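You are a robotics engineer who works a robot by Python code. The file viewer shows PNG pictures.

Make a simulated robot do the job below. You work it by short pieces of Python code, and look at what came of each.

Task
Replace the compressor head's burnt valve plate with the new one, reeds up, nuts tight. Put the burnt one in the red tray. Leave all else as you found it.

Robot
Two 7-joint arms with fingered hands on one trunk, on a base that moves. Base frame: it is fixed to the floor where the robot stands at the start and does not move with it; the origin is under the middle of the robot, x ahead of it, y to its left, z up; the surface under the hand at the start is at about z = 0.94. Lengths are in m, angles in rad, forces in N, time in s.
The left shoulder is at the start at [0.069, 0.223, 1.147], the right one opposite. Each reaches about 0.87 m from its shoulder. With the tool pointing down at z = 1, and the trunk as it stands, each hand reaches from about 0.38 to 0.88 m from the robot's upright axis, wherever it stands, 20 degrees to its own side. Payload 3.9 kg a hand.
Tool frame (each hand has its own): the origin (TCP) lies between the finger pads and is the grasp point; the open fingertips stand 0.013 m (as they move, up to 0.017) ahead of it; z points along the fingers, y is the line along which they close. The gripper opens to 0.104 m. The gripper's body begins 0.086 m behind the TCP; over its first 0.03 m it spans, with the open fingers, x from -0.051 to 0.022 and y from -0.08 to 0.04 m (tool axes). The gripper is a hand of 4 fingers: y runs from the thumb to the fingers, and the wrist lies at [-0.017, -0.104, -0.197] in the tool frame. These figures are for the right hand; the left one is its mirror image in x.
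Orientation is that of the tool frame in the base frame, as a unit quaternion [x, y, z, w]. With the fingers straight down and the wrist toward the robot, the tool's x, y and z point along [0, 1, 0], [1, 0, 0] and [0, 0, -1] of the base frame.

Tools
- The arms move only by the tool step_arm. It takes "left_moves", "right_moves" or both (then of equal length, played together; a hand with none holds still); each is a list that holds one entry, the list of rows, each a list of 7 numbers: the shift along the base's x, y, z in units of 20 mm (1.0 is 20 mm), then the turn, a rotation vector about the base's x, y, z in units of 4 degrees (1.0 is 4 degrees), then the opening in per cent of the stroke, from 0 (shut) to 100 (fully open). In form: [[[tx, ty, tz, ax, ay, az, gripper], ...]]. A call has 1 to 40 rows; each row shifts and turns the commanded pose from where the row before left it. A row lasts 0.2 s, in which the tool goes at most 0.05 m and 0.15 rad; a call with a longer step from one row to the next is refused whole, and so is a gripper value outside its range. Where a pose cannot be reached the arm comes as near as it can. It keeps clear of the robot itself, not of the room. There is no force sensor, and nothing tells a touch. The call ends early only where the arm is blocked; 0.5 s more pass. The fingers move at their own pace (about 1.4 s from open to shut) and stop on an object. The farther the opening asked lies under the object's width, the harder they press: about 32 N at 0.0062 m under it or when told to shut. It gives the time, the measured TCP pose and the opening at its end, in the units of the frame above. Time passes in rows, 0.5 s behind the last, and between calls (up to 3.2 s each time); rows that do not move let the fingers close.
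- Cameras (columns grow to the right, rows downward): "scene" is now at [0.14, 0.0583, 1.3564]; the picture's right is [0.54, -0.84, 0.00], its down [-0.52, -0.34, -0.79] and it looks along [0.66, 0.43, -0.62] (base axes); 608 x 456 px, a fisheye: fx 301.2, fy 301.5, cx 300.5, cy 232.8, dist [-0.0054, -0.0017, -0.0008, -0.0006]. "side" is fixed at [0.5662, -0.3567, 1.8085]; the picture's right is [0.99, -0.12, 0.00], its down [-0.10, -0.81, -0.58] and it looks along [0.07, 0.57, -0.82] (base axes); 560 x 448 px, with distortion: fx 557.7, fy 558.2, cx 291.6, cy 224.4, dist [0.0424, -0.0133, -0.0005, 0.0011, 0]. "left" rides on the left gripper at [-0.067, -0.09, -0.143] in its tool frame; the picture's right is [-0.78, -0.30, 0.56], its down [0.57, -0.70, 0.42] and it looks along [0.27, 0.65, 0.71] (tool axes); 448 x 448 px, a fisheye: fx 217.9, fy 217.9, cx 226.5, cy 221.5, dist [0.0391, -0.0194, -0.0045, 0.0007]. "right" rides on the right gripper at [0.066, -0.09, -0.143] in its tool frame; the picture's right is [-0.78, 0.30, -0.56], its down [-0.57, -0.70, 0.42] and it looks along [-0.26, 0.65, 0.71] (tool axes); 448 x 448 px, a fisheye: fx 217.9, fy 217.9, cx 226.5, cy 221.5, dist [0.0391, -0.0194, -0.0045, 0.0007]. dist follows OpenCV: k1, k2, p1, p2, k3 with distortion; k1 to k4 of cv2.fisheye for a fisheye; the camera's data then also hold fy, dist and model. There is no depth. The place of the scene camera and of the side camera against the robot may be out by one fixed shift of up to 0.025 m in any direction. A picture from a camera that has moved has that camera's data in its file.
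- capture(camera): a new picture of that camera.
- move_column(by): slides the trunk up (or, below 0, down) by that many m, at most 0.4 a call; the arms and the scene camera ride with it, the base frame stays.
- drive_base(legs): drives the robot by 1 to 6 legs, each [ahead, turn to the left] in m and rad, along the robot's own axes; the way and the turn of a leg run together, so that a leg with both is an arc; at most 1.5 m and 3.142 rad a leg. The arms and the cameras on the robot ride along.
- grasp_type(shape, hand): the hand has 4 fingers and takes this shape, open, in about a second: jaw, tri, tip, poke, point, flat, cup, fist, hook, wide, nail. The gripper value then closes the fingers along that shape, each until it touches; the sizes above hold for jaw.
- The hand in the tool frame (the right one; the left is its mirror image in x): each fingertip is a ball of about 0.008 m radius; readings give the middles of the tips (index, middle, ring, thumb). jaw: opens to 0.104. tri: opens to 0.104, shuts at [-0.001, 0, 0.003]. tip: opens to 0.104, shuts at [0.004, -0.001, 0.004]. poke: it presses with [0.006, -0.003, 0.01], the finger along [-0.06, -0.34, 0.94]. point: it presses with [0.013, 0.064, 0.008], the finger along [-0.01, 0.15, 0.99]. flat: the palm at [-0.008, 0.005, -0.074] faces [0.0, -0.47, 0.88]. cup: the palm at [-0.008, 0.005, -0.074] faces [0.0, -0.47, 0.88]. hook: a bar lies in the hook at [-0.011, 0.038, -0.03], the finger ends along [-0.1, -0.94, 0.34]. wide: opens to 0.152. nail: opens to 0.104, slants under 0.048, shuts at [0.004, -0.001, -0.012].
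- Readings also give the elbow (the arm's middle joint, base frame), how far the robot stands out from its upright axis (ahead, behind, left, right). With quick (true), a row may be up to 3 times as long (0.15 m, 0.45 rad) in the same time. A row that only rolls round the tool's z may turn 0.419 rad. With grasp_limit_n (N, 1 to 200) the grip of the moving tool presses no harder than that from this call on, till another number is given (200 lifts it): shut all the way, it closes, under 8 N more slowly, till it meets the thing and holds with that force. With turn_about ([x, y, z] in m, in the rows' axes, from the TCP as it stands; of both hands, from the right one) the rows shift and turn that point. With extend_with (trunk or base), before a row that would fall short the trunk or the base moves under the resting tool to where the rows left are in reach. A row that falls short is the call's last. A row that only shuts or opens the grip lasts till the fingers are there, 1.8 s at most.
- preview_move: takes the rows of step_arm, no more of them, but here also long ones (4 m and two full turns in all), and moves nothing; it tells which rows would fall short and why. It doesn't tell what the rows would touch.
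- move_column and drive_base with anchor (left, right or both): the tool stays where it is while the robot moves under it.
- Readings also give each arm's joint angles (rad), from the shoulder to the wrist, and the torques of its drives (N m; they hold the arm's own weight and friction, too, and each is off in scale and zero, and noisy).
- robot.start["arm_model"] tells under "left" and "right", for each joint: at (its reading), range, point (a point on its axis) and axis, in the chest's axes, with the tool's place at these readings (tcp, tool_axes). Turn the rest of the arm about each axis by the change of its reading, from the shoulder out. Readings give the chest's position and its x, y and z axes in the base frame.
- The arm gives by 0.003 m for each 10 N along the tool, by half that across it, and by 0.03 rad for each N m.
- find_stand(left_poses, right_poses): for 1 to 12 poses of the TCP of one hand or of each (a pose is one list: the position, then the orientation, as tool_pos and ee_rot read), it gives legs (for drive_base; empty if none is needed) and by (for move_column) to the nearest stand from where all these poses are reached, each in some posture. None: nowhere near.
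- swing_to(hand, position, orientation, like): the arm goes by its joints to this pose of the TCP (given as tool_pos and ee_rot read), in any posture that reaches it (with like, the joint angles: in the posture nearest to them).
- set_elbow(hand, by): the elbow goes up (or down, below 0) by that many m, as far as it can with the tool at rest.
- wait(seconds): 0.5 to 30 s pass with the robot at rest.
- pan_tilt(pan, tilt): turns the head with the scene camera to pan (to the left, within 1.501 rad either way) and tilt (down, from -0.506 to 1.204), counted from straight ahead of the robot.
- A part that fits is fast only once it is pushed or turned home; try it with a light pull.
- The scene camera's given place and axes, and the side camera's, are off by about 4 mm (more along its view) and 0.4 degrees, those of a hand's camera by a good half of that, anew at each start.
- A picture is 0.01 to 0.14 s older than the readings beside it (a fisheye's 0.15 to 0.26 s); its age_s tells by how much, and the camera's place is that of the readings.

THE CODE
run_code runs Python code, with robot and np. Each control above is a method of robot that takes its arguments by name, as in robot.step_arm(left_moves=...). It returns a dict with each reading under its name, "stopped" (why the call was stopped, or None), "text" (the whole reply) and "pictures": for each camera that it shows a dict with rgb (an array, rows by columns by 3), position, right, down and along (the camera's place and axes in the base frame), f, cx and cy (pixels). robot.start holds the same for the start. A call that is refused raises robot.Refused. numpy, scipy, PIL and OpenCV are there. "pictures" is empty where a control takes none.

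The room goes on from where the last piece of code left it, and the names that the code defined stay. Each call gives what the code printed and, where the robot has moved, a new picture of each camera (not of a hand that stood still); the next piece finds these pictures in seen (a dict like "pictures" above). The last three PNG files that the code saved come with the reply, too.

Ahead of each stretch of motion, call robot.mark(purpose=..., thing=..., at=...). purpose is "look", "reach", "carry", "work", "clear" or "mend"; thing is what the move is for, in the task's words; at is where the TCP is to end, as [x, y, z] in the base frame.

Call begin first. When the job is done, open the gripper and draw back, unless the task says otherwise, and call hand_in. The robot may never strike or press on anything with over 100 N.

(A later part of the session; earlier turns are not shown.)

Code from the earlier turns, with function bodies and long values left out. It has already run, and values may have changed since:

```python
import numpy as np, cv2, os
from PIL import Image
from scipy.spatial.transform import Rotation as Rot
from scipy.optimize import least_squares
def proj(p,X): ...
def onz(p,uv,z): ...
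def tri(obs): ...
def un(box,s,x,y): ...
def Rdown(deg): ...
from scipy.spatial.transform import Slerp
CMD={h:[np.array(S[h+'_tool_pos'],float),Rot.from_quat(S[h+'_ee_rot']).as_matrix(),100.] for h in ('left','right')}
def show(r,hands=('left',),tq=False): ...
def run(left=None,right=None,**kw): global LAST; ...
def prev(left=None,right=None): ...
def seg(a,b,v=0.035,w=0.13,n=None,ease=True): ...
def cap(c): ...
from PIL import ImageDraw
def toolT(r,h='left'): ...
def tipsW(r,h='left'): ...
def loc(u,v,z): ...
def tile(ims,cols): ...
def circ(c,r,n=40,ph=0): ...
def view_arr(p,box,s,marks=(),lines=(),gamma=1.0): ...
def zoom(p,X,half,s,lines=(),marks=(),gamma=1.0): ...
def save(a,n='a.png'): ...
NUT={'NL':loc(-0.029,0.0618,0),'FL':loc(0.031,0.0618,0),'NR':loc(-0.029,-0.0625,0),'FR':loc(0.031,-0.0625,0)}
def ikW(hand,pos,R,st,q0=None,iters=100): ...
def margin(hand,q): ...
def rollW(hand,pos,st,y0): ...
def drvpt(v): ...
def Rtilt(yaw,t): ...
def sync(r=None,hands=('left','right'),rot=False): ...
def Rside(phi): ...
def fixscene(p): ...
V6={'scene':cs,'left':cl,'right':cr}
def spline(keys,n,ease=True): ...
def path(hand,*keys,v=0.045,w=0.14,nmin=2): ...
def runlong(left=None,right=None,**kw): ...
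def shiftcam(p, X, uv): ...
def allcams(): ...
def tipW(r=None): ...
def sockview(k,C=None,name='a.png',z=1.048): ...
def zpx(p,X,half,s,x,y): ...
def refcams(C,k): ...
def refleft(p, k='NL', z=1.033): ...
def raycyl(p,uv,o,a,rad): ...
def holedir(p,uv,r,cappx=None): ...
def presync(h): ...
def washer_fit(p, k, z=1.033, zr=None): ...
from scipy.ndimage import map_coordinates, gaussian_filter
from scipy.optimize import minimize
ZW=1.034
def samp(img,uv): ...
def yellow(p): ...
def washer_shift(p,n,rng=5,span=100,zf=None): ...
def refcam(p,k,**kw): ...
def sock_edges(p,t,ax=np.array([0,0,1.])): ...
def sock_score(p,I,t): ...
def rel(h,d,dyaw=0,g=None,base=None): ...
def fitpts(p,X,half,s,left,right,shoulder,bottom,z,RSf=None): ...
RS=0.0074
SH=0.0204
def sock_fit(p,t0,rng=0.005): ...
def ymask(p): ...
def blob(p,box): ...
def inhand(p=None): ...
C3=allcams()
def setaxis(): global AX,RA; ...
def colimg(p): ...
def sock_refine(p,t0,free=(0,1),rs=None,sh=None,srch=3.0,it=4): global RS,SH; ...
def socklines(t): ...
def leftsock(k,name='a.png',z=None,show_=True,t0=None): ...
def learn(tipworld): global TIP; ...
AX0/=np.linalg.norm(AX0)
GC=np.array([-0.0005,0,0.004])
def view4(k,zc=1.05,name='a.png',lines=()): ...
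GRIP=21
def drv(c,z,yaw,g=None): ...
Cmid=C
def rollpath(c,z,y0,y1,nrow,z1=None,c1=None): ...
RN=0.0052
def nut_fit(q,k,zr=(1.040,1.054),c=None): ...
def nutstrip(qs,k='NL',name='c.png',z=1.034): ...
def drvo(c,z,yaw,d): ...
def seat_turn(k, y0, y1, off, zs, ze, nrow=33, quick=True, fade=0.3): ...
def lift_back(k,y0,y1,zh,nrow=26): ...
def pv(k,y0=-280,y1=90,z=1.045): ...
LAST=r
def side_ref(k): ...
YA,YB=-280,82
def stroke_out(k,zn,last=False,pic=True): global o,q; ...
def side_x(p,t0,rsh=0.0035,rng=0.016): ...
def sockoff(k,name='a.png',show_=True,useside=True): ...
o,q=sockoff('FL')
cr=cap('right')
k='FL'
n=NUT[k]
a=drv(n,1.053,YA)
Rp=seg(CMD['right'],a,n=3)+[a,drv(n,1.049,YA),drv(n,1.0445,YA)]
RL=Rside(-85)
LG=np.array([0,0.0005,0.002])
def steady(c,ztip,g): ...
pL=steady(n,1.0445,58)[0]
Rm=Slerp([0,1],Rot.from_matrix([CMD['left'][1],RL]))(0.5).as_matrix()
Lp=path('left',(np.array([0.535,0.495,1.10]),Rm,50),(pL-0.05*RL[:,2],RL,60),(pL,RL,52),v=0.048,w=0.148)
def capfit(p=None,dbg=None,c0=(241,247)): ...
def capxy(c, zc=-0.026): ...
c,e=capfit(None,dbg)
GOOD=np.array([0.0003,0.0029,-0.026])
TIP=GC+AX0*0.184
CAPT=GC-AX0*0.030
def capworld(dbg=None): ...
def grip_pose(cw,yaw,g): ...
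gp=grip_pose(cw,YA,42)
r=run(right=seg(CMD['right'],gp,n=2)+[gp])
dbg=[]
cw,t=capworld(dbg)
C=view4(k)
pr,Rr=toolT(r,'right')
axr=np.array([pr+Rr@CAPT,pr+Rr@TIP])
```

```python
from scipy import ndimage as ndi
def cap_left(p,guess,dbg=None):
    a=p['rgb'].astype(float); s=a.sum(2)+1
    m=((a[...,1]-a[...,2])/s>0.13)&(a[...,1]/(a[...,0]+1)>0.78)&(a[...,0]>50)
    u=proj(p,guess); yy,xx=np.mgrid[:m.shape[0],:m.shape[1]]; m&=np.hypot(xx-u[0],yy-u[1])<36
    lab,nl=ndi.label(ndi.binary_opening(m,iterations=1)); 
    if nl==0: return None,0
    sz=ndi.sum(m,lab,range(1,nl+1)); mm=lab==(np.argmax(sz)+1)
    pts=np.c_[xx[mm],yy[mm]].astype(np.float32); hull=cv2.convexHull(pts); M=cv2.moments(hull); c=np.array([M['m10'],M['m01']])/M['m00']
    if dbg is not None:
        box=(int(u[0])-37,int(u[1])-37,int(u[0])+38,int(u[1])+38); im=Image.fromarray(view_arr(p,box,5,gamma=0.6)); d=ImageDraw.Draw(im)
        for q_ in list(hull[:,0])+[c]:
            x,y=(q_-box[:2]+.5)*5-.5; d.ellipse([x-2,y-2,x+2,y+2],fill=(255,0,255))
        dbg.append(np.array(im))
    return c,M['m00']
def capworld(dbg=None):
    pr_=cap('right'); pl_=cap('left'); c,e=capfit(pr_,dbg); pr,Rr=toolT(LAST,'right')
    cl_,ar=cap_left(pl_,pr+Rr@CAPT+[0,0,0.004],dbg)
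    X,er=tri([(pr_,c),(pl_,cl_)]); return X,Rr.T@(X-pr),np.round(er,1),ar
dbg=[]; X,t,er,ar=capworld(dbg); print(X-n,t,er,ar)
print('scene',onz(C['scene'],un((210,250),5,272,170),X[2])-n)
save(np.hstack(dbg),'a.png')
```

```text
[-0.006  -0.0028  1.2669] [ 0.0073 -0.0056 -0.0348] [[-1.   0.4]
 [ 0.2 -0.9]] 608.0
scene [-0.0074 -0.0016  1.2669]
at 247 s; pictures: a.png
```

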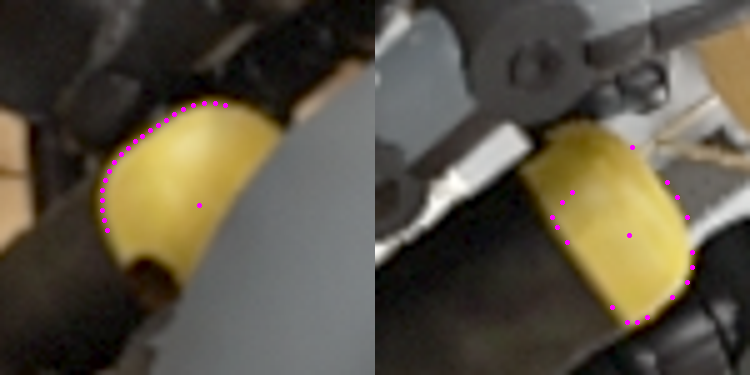

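```python
import inspect
C=allcams()
save(np.hstack([C['left']['rgb'],C['right']['rgb']]),'a.png')
save(np.hstack([C['scene']['rgb'][:448],C['side']['rgb']]),'b.png')
dbg=[]; X,tc,er,ar=capworld(dbg); print(X-NUT['FL'],tc,er,ar)
save(np.hstack(dbg),'c.png')
show(LAST,('left','right'),True)
```

```text
[-0.0061 -0.0028  1.2669] [ 0.0074 -0.0056 -0.0348] [[-1.   0.4]
 [ 0.2 -0.9]] 601.0
left pos [0.5621 0.4101 1.1949] err mm [-0.7 -0.2  0.4] yaw 4.9 rot err [ 0.    0.   -0.07] w 0.0191 t 247.4 stop None
   q [-0.154, 0.941, -0.185, 2.056, 2.416, -0.702, 0.023] tq [5.74, 8.73, 6.8, 6.07, 0.48, 0.03, -0.34] tips [[-0.0093, 0.0192, 0.0038], [0.0105, 0.0195, 0.0044], [0.0316, 0.0129, 0.0004], [-0.0003, -0.0177, 0.003]]
right pos [0.5658 0.4115 1.2324] err mm [ 0.4  0.1 -0.1] yaw 79.8 rot err [-0.08  0.27 -0.21] w 0.0429 t 247.4 stop None
   q [2.295, 0.654, -2.307, 1.969, -0.408, 0.026, 2.705] tq [15.28, 5.29, 5.1, -5.46, 0.65, -0.73, 0.08] tips [[0.0083, 0.0287, 0.0041], [-0.0114, 0.0301, 0.0039], [-0.0306, -0.0072, -0.0536], [0.001, -0.0316, 0.0031]]
at 247 s; pictures: a.png, b.png, c.png
```

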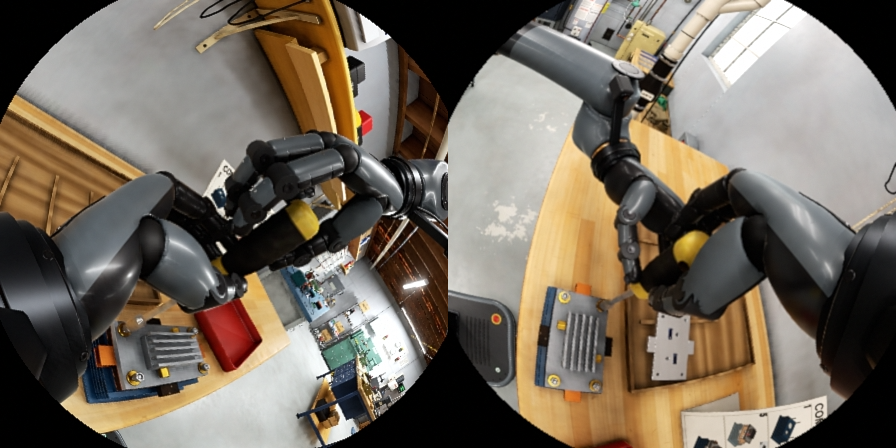

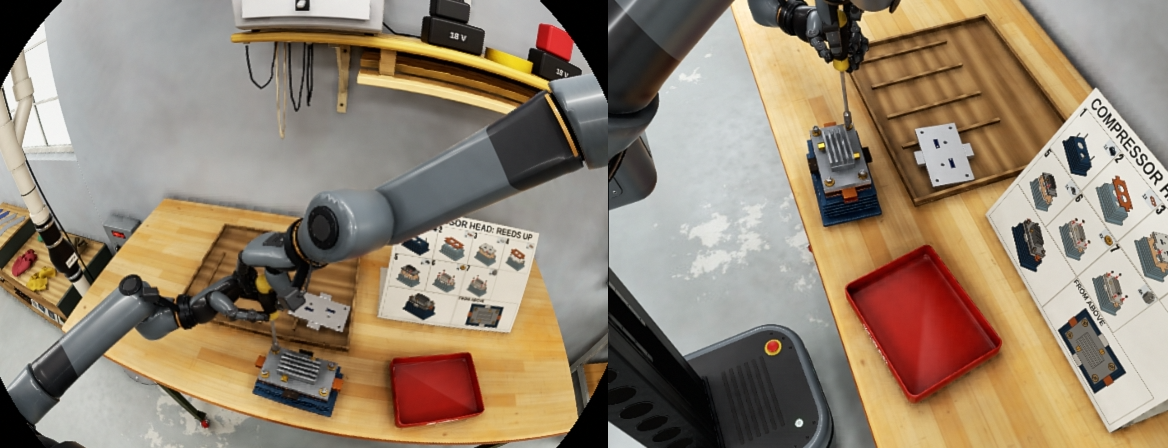

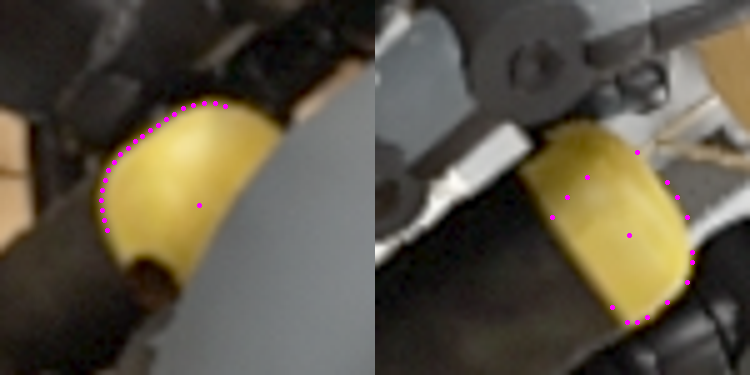

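```python
pr_=cap('right'); pl_=cap('left'); c,e=capfit(pr_); pr,Rr=toolT(LAST,'right')
u=proj(pl_,pr+Rr@CAPT+[0,0,0.004]); box=np.array([int(u[0])-37,int(u[1])-37])
for px in [(237,222),(232,222),(240,218)]:
    cl_=box+(np.array(px)+.5)/5-.5
    X,er=tri([(pr_,c),(pl_,cl_)]); print(np.round((X-NUT['FL'])*1e3,1),np.round(Rr.T@(X-pr)*1e3,1),er)
pl,Rl=toolT(LAST,'left'); print('left grip centre',np.round((pl+Rl@LG-NUT['FL'])*1e3,1))
print('right',np.round((pr-NUT['FL'])*1e3,1), 'ideal for upright', np.round((drv(NUT['FL'],1.047,YA)[0]-NUT['FL'])*1e3,1))
print(np.round((tipsW(LAST,'right')-NUT['FL'])*1e3,1)); print(np.round((tipsW(LAST,'left')-NUT['FL'])*1e3,1))
```

```text
[  -4.1   -0.9 1265.4] [  5.8  -3.4 -33.1] [array([ 0.1, -0. ]), array([-0. ,  0.1])]
[  -3.7   -0.5 1264.8] [  5.5  -3.  -32.5] [array([-0.,  0.]), array([ 0., -0.])]
[  -4.1   -0.9 1265.8] [  5.7  -3.5 -33.6] [array([ 0.5, -0.2]), array([-0.1,  0.5])]
left grip centre [  -0.7   -0.2 1194.9]
right [   2.3    3.1 1232.4] ideal for upright [  -0.5   -0.1 1235. ]
[[  -0.7   33.  1229.8]
 [  18.9   30.9 1230. ]
 [  31.   -12.1 1285.4]
 [  -4.2  -27.6 1227.7]]
[[  18.1   -0.4 1204.2]
 [  18.5   -1.  1184.4]
 [  11.5    2.4 1163.3]
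 [ -18.7   -2.8 1195.2]]
at 247 s; pictures: none, as the robot has not moved
```

```python
n=NUT['FL']; R=Rdown(YA)@RA
gp=n+np.array([-0.0034,-0.0007,1.2315])-R@GC
print(gp,gp-CMD['right'][0])
robot.mark(purpose='mend',thing='nut driver',at=gp.tolist())
a=(gp,R,38)
Rp=path('right',a,nmin=3)+[(gp,R,GRIP)]*3
r=run(right=Rp); show(r,('left','right'),True)
dbg=[]; X,tc,er,ar=capworld(dbg); print(X-n,tc,er,ar, capfit())
C=view4('FL',name='a.png'); save(np.hstack(dbg),'c.png')
```

```text
[0.5595 0.4076 1.2355] [-0.0059 -0.0039  0.003 ]
left pos [0.5637 0.41   1.194 ] err mm [ 0.9 -0.3 -0.5] yaw 4.9 rot err [ 0.    0.   -0.07] w 0.0191 t 249.8 stop None
   q [-0.154, 0.941, -0.183, 2.054, 2.417, -0.702, 0.023] tq [5.98, 9.06, 6.45, 6.76, 0.67, -0.33, -0.35] tips [[-0.0078, 0.0196, 0.0039], [0.0105, 0.0195, 0.0044], [0.0316, 0.0129, 0.0004], [-0.0003, -0.0177, 0.003]]
right pos [0.558  0.4085 1.2339] err mm [-1.5  0.9 -1.6] yaw 79.5 rot err [-0.07  0.39 -0.43] w 0.0243 t 249.8 stop None
   q [2.32, 0.658, -2.314, 1.998, -0.403, 0.014, 2.714] tq [15.25, 5.91, 5.36, -6.35, 0.65, -1.27, 0.08] tips [[0.009, 0.0183, 0.0037], [-0.0106, 0.0201, 0.0026], [-0.03, -0.0062, -0.0633], [-0.0001, -0.0203, 0.0024]]
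[-0.0062 -0.0038  1.2677] [ 0.0002 -0.0023 -0.0339] [[-0.5  0.2]
 [ 0.1 -0.5]] 294.5 (array([251.3066, 250.7053]), np.float64(0.6679592494949669))
at 250 s; pictures: scene, right, side, a.png, c.png
```

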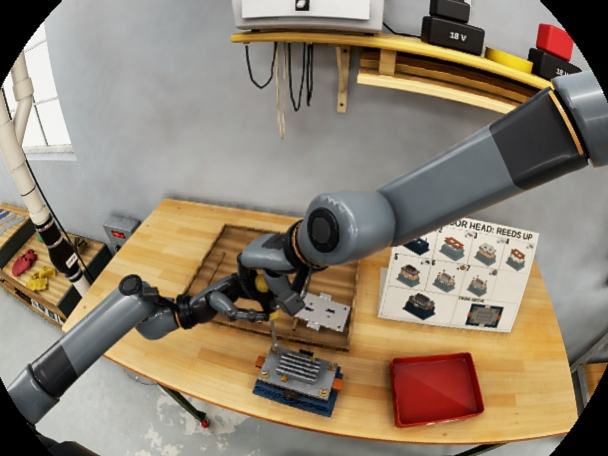

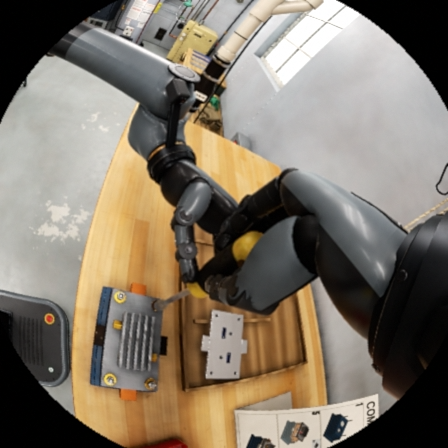

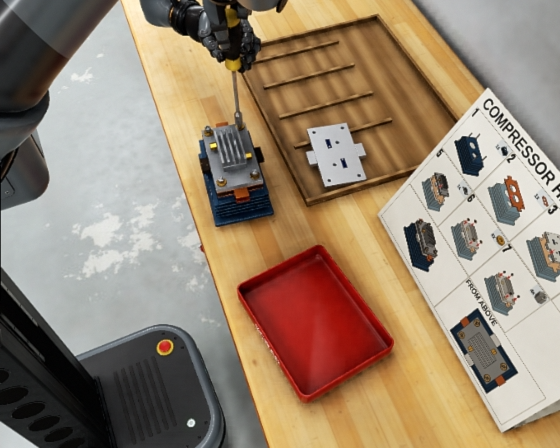

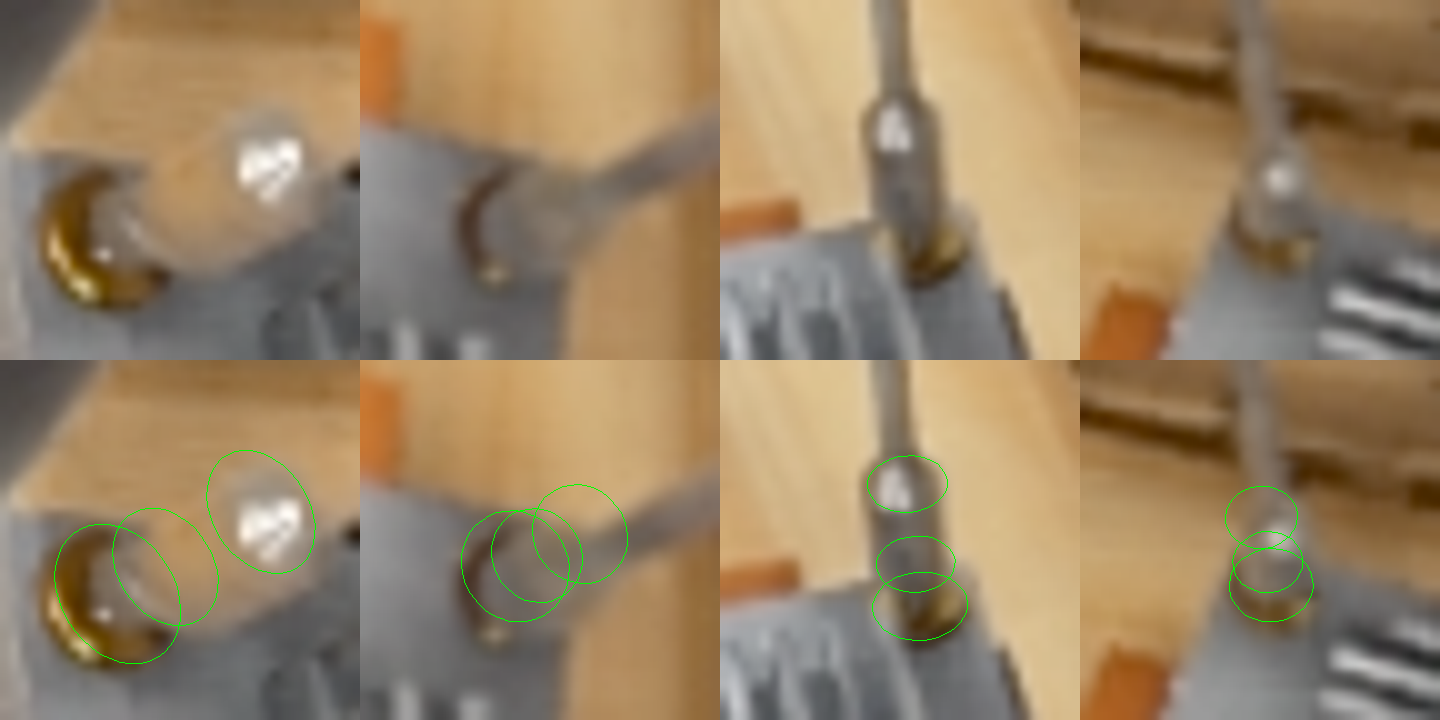

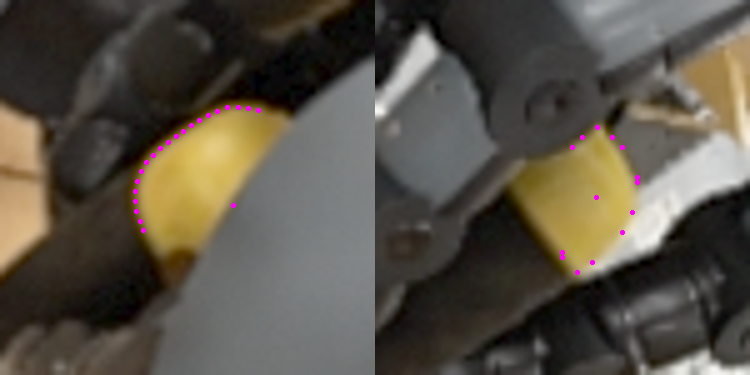

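```python
print(RS,SH,RN)
C=allcams()
Ls=[circ(NUT[k]+[0,0,ZW],0.009) for k in NUT]
X=loc(0,0,1.06)
ims=[zoom(C[c],X,60,6,gamma=0.7) for c in ('left','right','side','scene')]
save(tile(ims,2),'a.png')
ims=[zoom(C[c],X,60,6,Ls,gamma=0.7) for c in ('left','right','side','scene')]
save(tile(ims,2),'b.png')
for c in C: print(c,C[c]['position'])
```

```text
0.0074 0.0204 0.0052
left [0.4603 0.5461 1.2606]
right [0.4759 0.3226 1.3727]
scene [0.3214 0.2295 1.6208]
side [ 0.5675 -0.3608  1.7973]
at 250 s; pictures: a.png, b.png
```

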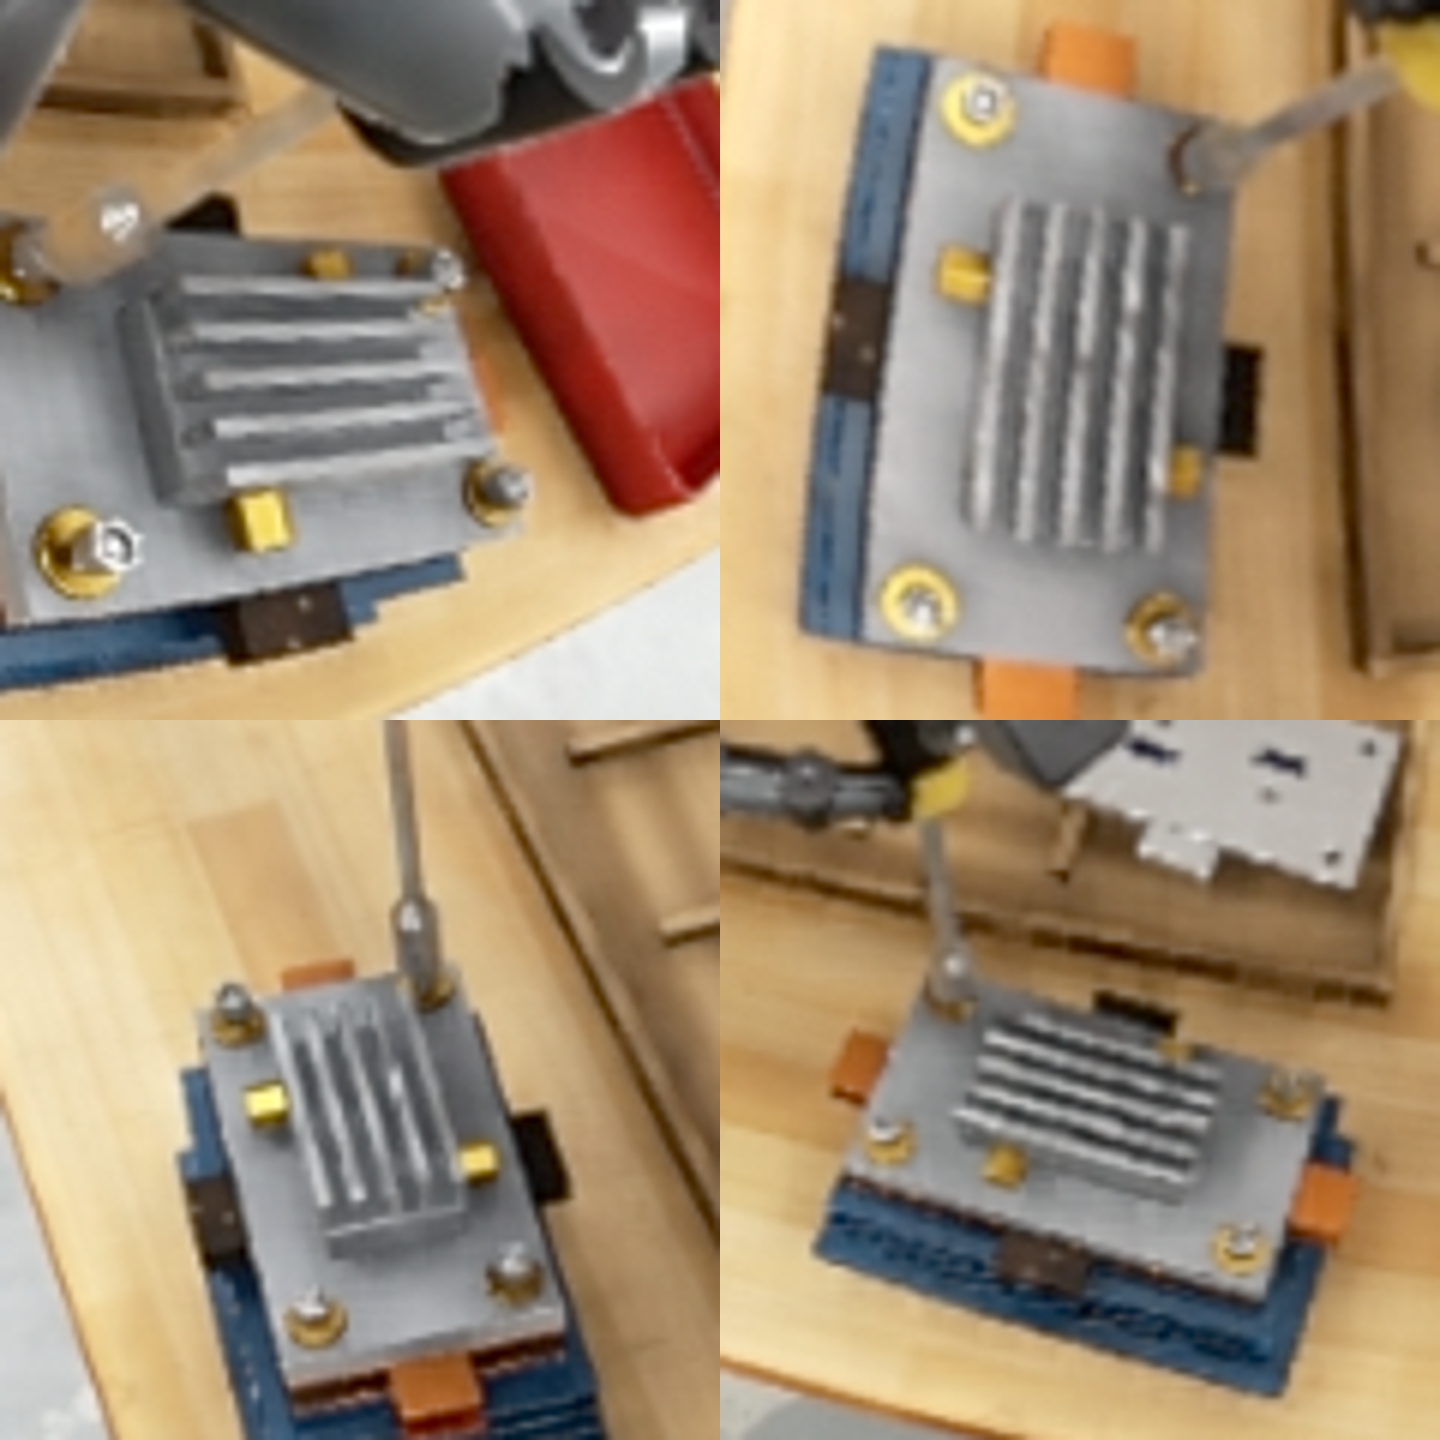

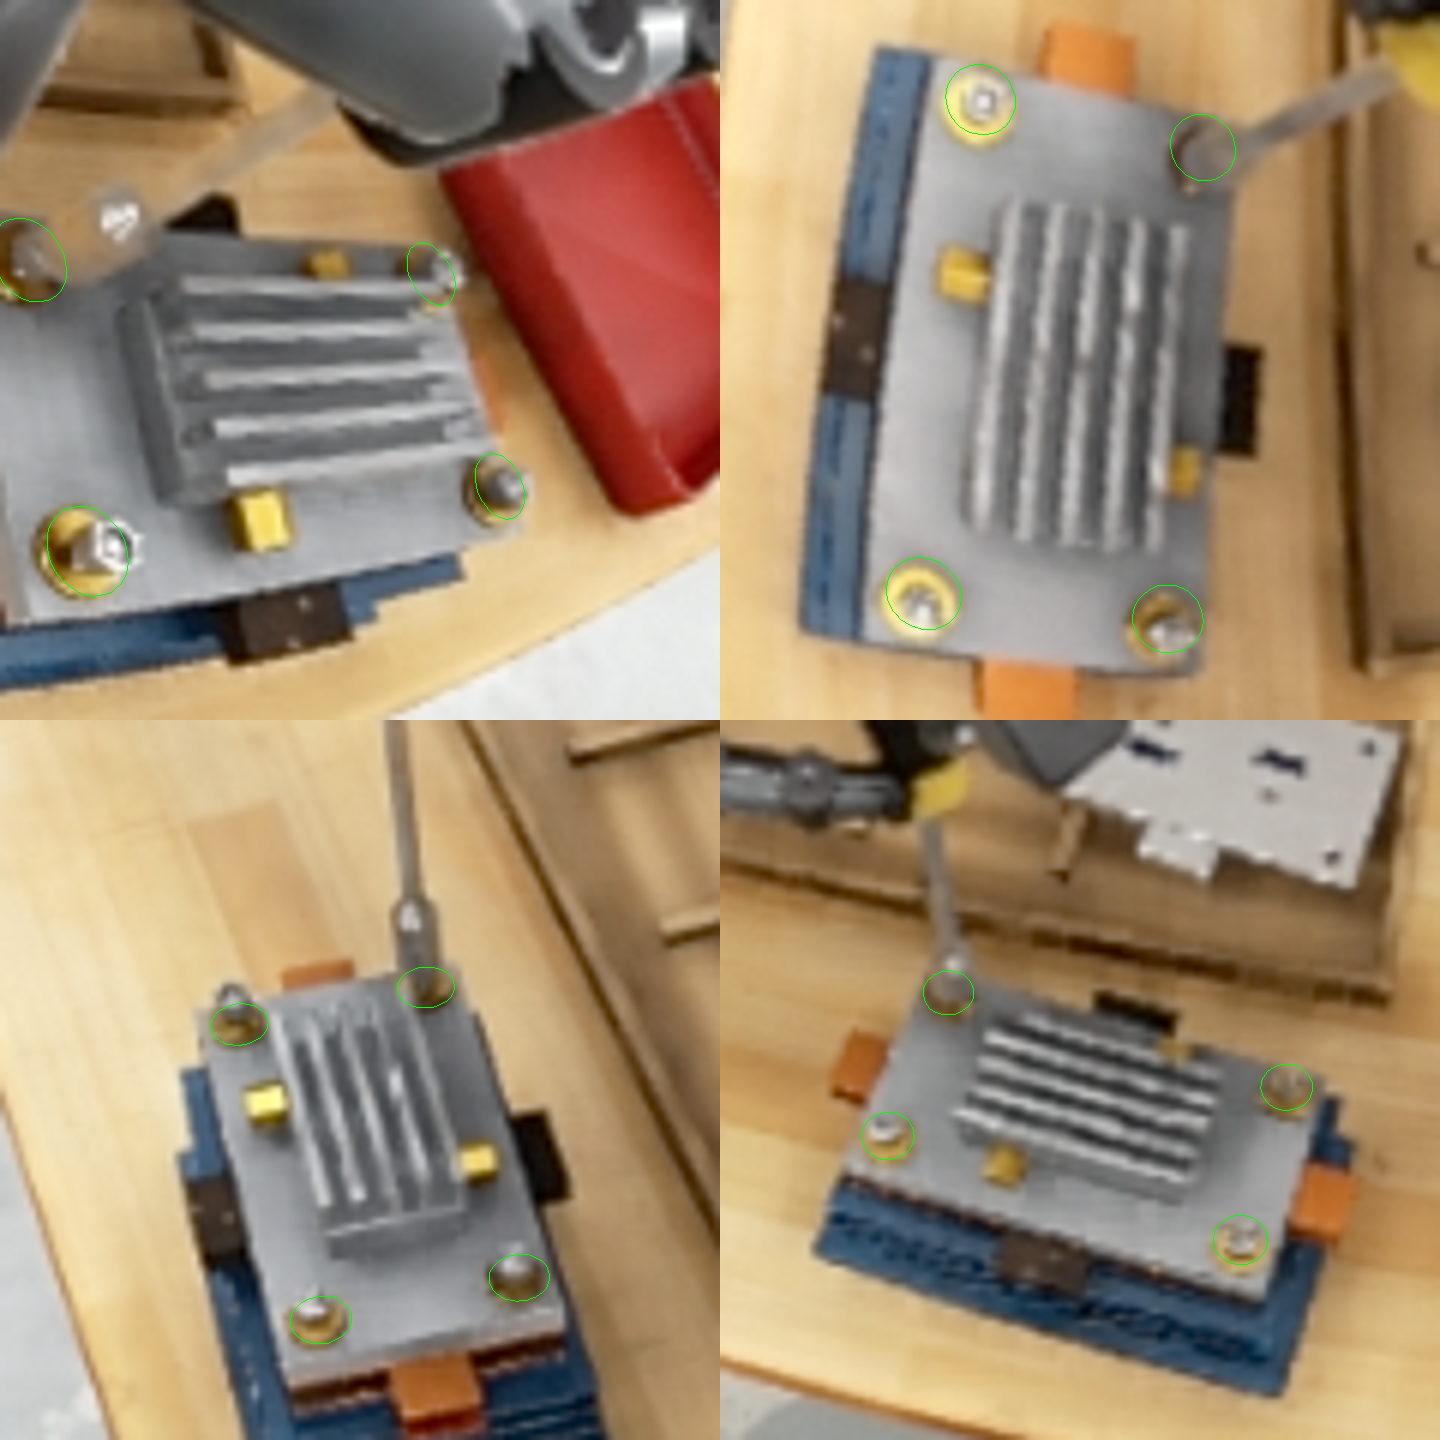

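```python
def regall(p,k,others=True):
    # register camera p on the washers (the target one weighs most)
    S=[];Wt=[]
    for kk in NUT:
        try: s,sc=washer_shift(p,NUT[kk],rng=3)
        except Exception: continue
        S.append(s); Wt.append(max(sc,0))
    return dict(zip(NUT,zip(np.round(S,2).tolist(),np.round(Wt,2))))
for c in C: print(c,regall(C[c],'FL'))
def strip(p,n,z0=1.022,z1=1.16,hw=0.018,res=0.00016,lines=(),gamma=0.7):
    d=n-p['position']; e=np.cross(d,[0,0,1.]); e/=np.linalg.norm(e)
    hh=np.arange(z1,z0,-res); ww=np.arange(-hw,hw,res); Ww,Hh=np.meshgrid(ww,hh)
    X=n*[1,1,0]+Ww.reshape(-1,1)*e+np.c_[0*Hh.ravel(),0*Hh.ravel(),Hh.ravel()]
    uv=proj(p,X).astype(np.float32).reshape(*Hh.shape,2); im=cv2.remap(p['rgb'],uv[...,0],uv[...,1],cv2.INTER_CUBIC)
    I_=Image.fromarray((255*(im/255.)**gamma).astype(np.uint8)); dd=ImageDraw.Draw(I_)
    f=lambda s,z:((s+hw)/res,(z1-z)/res)
    for z in np.arange(1.03,z1,0.005):
        x,y=f(0,z); dd.line([x-2,y,x+2,y],fill=(0,255,0)); dd.line([0,y,6,y],fill=(0,255,0))
        if round(z*1000)%10==0: dd.text((8,y-5),'%d'%round(z*1000-1000),fill=(0,255,0))
    for L in lines: dd.line([f(*q_) for q_ in L],fill=(255,0,255))
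    return np.array(I_)
def shaft_fit(p,n,zt,top,rng=0.012,hmax=0.085):
    I=colimg(p); d=n-p['position']; e=np.cross(d,[0,0,1.]); e/=np.linalg.norm(e); st=(top-n)@e; H=top[2]-zt
    hs=np.r_[np.linspace(0.008,0.02,7),np.linspace(0.036,hmax,16)]; rr=np.where(hs<0.025,RS,0.0035)
    px=np.linalg.norm(n+[0,0,zt]-p['position'])/p['f']*0.8
    def sc(s0,s1):
        c=n*[1,1,0]+e*(s0+(s1-s0)*hs[:,None]/H)+np.c_[0*hs,0*hs,zt+hs]; g=0
        for sg in (-1,1):
            A=proj(p,c+sg*e*(rr[:,None]-px)); B=proj(p,c+sg*e*(rr[:,None]+px)); g+=np.sqrt(np.linalg.norm(samp(I,A)-samp(I,B),axis=1)+4).mean()
        return g-0.1*((s1-st)/0.003)**2
    G=[(-sc(a,st+b),a,st+b) for a in np.arange(-rng,rng,0.0005) for b in (-0.004,-0.002,0,0.002,0.004)]; b=min(G)
    o_=minimize(lambda x:-sc(x[0]*1e-3,x[1]*1e-3),np.array(b[1:])*1e3,method='Nelder-Mead',options=dict(initial_simplex=np.array(b[1:])*1e3+[[0,0],[.4,0],[0,1]],xatol=.02,fatol=1e-3))
    s0,s1=o_.x*1e-3; L=[[(s0+(s1-s0)*h/H+sg*r_,zt+h) for h in hh] for sg in (-1,1) for r_,hh in ((RS,(0,SH)),(0.0035,(0.033,hmax)))]
    return s0,s1,e,-o_.fun,L
top=toolT(LAST,'right')[0]
ims=[]
for c in C:
    q=refcam(C[c],'FL',rng=3); s0,s1,e,sc,L=shaft_fit(q,NUT['FL'],1.046,top); print(c,np.round(e,2),round(s0*1e3,2),round(s1*1e3,2),round(sc,1)); ims.append(strip(q,NUT['FL'],lines=L))
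save(np.hstack(ims),'a.png')
```

```text
left {'NL': ([-1.54, 0.54], np.float64(0.21)), 'FL': ([-1.16, 0.76], np.float64(0.21)), 'NR': ([-1.34, 1.02], np.float64(0.18)), 'FR': ([-0.88, 0.95], np.float64(0.08))}
right {'NL': ([-0.79, 1.98], np.float64(0.13)), 'FL': ([-0.43, 2.21], np.float64(0.09)), 'NR': ([-1.14, 0.81], np.float64(0.13)), 'FR': ([-1.05, 1.87], np.float64(0.17))}
scene {'NL': ([0.12, 0.77], np.float64(0.18)), 'FL': ([0.43, 0.81], np.float64(0.15)), 'NR': ([-0.25, 1.45], np.float64(0.14)), 'FR': ([0.13, 1.18], np.float64(0.17))}
side {'NL': ([-0.3, -0.71], np.float64(0.2)), 'FL': ([0.18, -0.47], np.float64(0.14)), 'NR': ([-1.03, -0.15], np.float64(0.2)), 'FR': ([-0.83, -0.46], np.float64(0.19))}
left [-0.8 -0.6  0. ] 2.29 1.57 14.3
right [ 0.7  -0.71  0.  ] 1.84 -0.18 16.8
scene [ 0.59 -0.8   0.  ] 2.8 -1.58 15.9
side [ 1.    0.01 -0.  ] -1.54 -1.83 21.3
at 250 s; pictures: a.png
```

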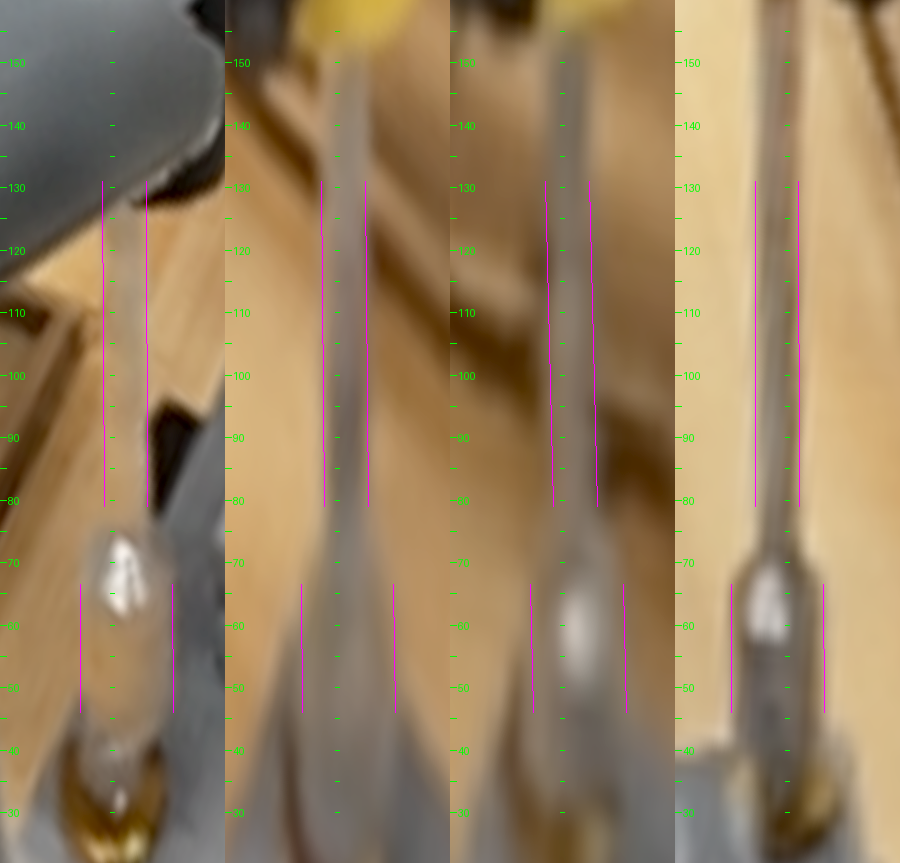

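```python
def centre(k,zt=None,name='a.png',cams_=('left','right','scene','side'),C=None,pr=True):
    n=NUT[k]; C=allcams() if C is None else C; top=toolT(LAST,'right')[0]; zt=tipW()[2] if zt is None else zt
    A=[];b=[];b1=[];w=[];ims=[]
    for c in cams_:
        q=refcam(C[c],k,rng=3.5); s0,s1,e,sc,L=shaft_fit(q,n,zt,top); A.append(e[:2]); b.append(s0); b1.append(s1); w.append({'left':1,'right':1,'scene':0.7,'side':1.2}[c]); ims.append(strip(q,n,lines=L))
    A=np.array(A); b=np.array(b); w=np.array(w)
    x=least_squares(lambda x:w*(A@x-b*1e3),[0,0],loss='soft_l1',f_scale=0.6).x*1e-3
    x1=np.linalg.lstsq(A,np.array(b1),rcond=None)[0]
    if name: save(np.hstack(ims),name)
    if pr: print(' tip-nut mm',np.round(x*1e3,1),'res',np.round((A@x-b)*1e3,1),'top',np.round(x1*1e3,1),'TCP',np.round((top-n)*1e3,1))
    return x
src=inspect.getsource(shaft_fit).replace('0.0035','0.0031'); exec(src)
n=NUT['FL']
robot.mark(purpose='work',thing='far-left nut',at=(CMD['right'][0]+[0.002,0.003,0.003]).tolist())
pl0,_,_=CMD['left']; Lp=[(pl0,RL,38),(pl0+[0,0,-0.0015],RL,38),(pl0+[0,0,-0.003],RL,38),(pl0+[0,0,-0.003],RL,38)]
Rp=[tuple(CMD['right']),rel('right',[0,0,0.002]),rel('right',[0.002,0.003,0.003]),rel('right',[0.002,0.003,0.003])]
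r=run(left=Lp,right=Rp); show(r,('left','right'),True)
o=centre('FL'); print(capfit())
```

```text
left pos [0.5634 0.4109 1.1909] err mm [ 0.6  0.6 -0.6] yaw 4.9 rot err [ 0.    0.   -0.07] w 0.0393 t 251.9 stop None
   q [-0.152, 0.932, -0.188, 2.046, 2.414, -0.707, 0.014] tq [5.84, 8.78, 7.07, 5.76, 0.66, 0.04, -0.28] tips [[-0.0094, 0.0286, 0.0037], [0.0103, 0.0278, 0.0033], [0.0315, 0.0273, 0.0018], [-0.0002, -0.0286, 0.003]]
right pos [0.5627 0.4122 1.2371] err mm [ 1.2  1.6 -1.4] yaw 79.7 rot err [ 0.17  0.48 -0.31] w 0.0236 t 251.9 stop None
   q [2.316, 0.66, -2.307, 1.983, -0.4, 0.028, 2.709] tq [14.8, 6.08, 5.3, -5.61, 0.55, -0.87, 0.1] tips [[0.008, 0.0176, 0.0043], [-0.0106, 0.0201, 0.0026], [-0.0303, -0.0035, -0.0638], [0.0007, -0.0213, 0.0022]]
 tip-nut mm [3.1 2.7] res [-0.1  0.5 -0.9 -0.1] top [1.8 3.3] TCP [  -0.8    3.8 1237.1]
(array([251.0363, 251.4575]), np.float64(0.6659241925412466))
at 252 s; pictures: scene, right, left, side, a.png
```

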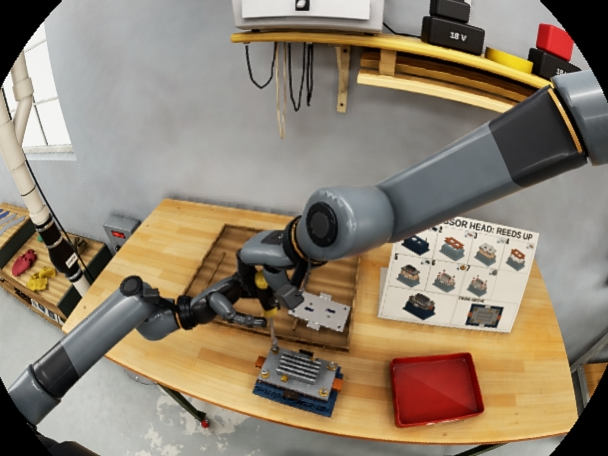

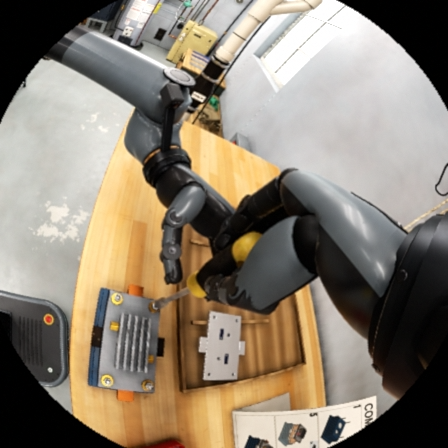

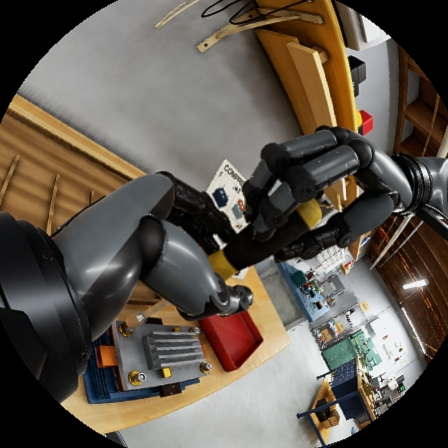

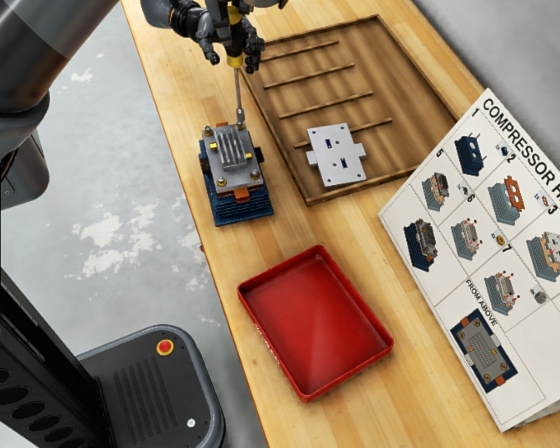

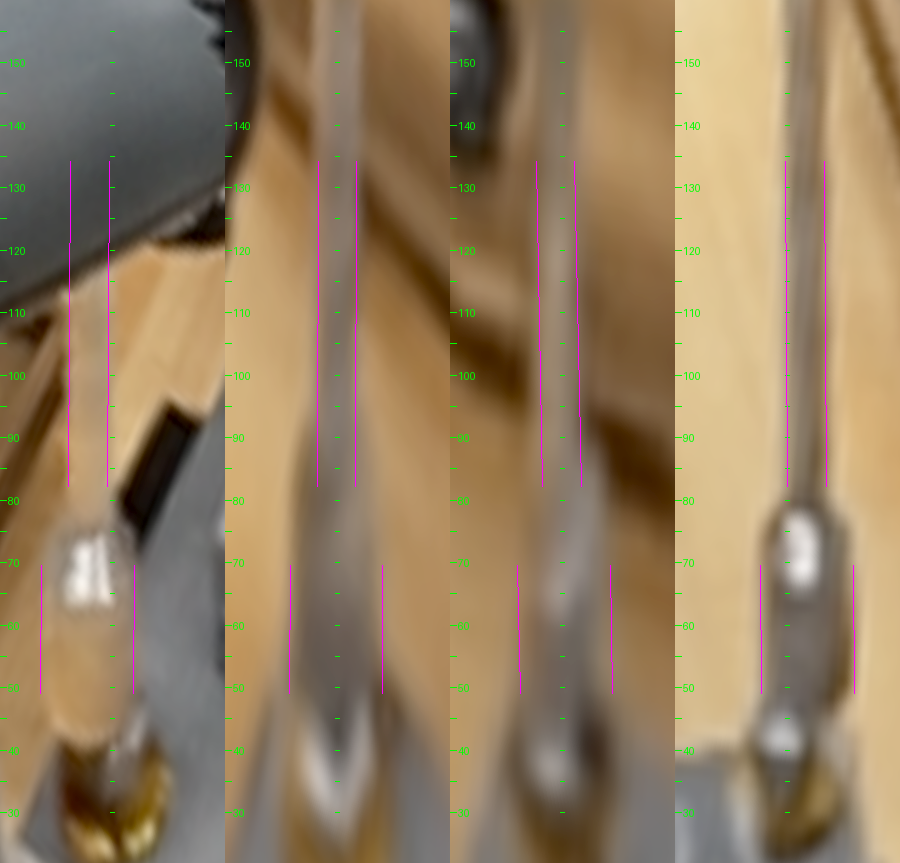

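```python
learn(n+[o[0],o[1],1.048]); print(TIP)
print(pv('FL',YA,YB,1.042))
robot.mark(purpose='work',thing='far-left nut',at=drv(n,1.042,YB)[0].tolist())
r=seat_turn('FL',YA,YB,o,1.042,1.042); show(r,('left','right'),True); print(np.round((tipW()-n)*1e3,1))
o=centre('FL'); print(capfit())
```

```text
[-0.0057 -0.0105  0.1888]
every row is in reach
left pos [0.5626 0.41   1.1921] err mm [-0.2 -0.3  0.6] yaw 5.0 rot err [ 0.23 -0.1   0.04] w 0.0393 t 259.6 stop None
   q [-0.152, 0.932, -0.19, 2.047, 2.412, -0.707, 0.014] tq [6.43, 8.46, 7.19, 5.77, 0.63, -0.01, -0.28] tips [[-0.0094, 0.0286, 0.0037], [0.0103, 0.0278, 0.0033], [0.0315, 0.0273, 0.0018], [-0.0002, -0.0286, 0.003]]
right pos [0.5569 0.4108 1.2341] err mm [-1.1  1.6  3. ] yaw 81.9 rot err [ 0.01 -0.02 -0.15] w 0.0241 t 259.6 stop None
   q [1.941, 0.798, -1.829, 1.874, -1.443, 0.438, -2.791] tq [13.48, 3.34, 5.63, -3.57, 0.32, -0.25, 0.03] tips [[0.0076, 0.0166, 0.0027], [-0.0109, 0.0193, 0.0036], [-0.0303, -0.0035, -0.0638], [0.0006, -0.0194, 0.0026]]
[  -0.9    0.9 1045. ]
 tip-nut mm [-0.5 -0.6] res [ 0.6 -0.2 -0.4  0.6] top [-2.6  2. ] TCP [  -6.6    2.4 1234.1]
(array([253.0571, 250.6915]), np.float64(0.7664340012184685))
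at 260 s; pictures: scene, right, side, a.png
```

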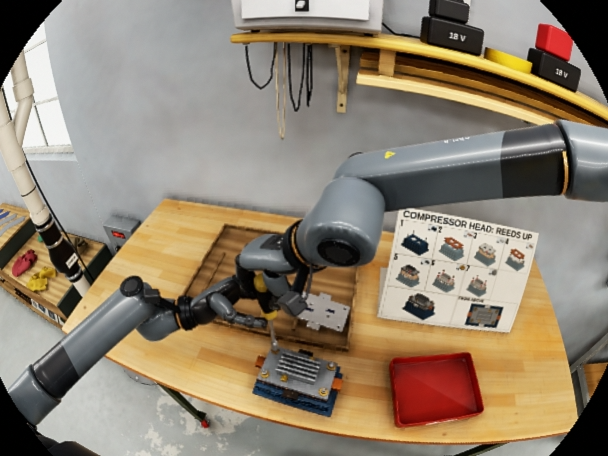

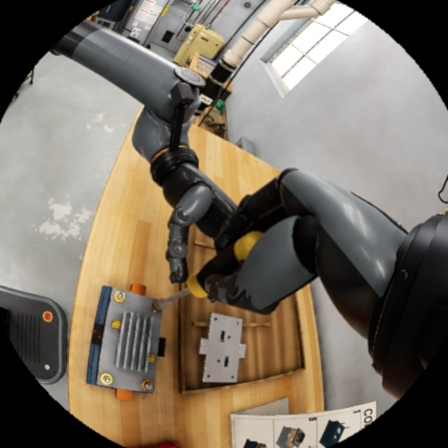

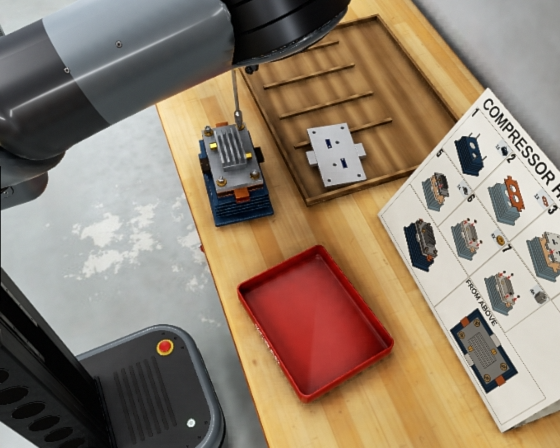

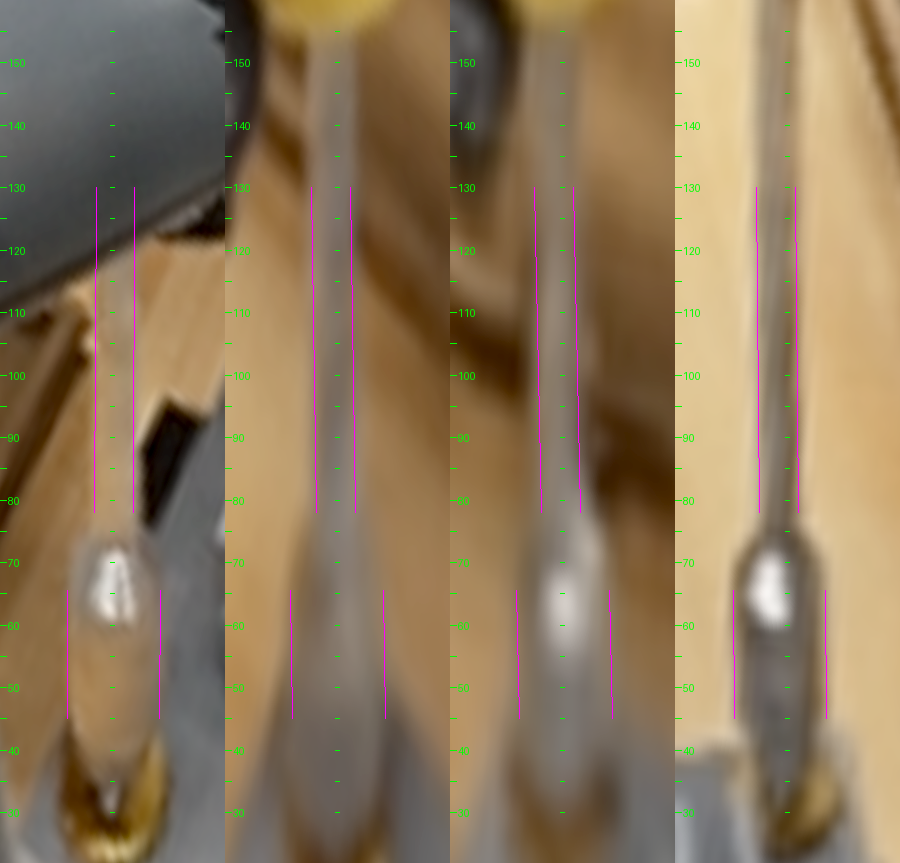

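```python
import time
robot.mark(purpose='work',thing='far-left nut',at=drv(n,1.052,YA)[0].tolist())
r=lift_back('FL',YB,YA,1.053); show(r,('left','right'),True); print(np.round((tipW()-n)*1e3,1))
o=centre('FL'); print(capfit())
q=refcam(cap('left'),'FL'); print(nut_fit(q,'FL',(1.042,1.049)),nut_fit(refcam(q,'NL'),'NL',(1.042,1.049)))
save(np.hstack([zoom(q,NUT[k]+[0,0,1.044],22,14,gamma=0.7) for k in ('FL','NL')]),'b.png')
```

```text
left pos [0.5626 0.4094 1.1911] err mm [-0.2 -0.9 -0.4] yaw 4.9 rot err [ 0.    0.   -0.07] w 0.0393 t 266.6 stop None
   q [-0.152, 0.932, -0.188, 2.047, 2.412, -0.707, 0.016] tq [5.95, 8.48, 6.74, 5.75, 0.66, 0.08, -0.28] tips [[-0.0094, 0.0286, 0.0037], [0.0103, 0.0278, 0.0033], [0.0315, 0.0273, 0.0018], [-0.0002, -0.0286, 0.003]]
right pos [0.5572 0.4104 1.241 ] err mm [-0.7  0.3 -1.1] yaw 79.8 rot err [-0.09  0.16 -0.21] w 0.0218 t 266.6 stop None
   q [2.337, 0.658, -2.313, 1.998, -0.387, 0.026, 2.707] tq [14.56, 6.26, 4.89, -5.68, 0.6, -0.8, 0.08] tips [[0.0082, 0.0177, 0.0037], [-0.0109, 0.0202, 0.0039], [-0.0297, -0.0049, -0.0642], [-0.0004, -0.0214, 0.0028]]
[  -1.3    0.  1051.9]
 tip-nut mm [ 1.8 12.2] res [ 2.  -0.  -2.5  6.4] top [-3.1  0.9] TCP [  -6.3    2.  1241. ]
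(array([252.3814, 253.8143]), np.float64(0.998638228731644))
(np.float64(1.04012), np.float64(-1.0), np.float64(8.15)) (np.float64(1.04608), np.float64(-7.0), np.float64(11.02))
at 267 s; pictures: scene, right, side, a.png, b.png
```

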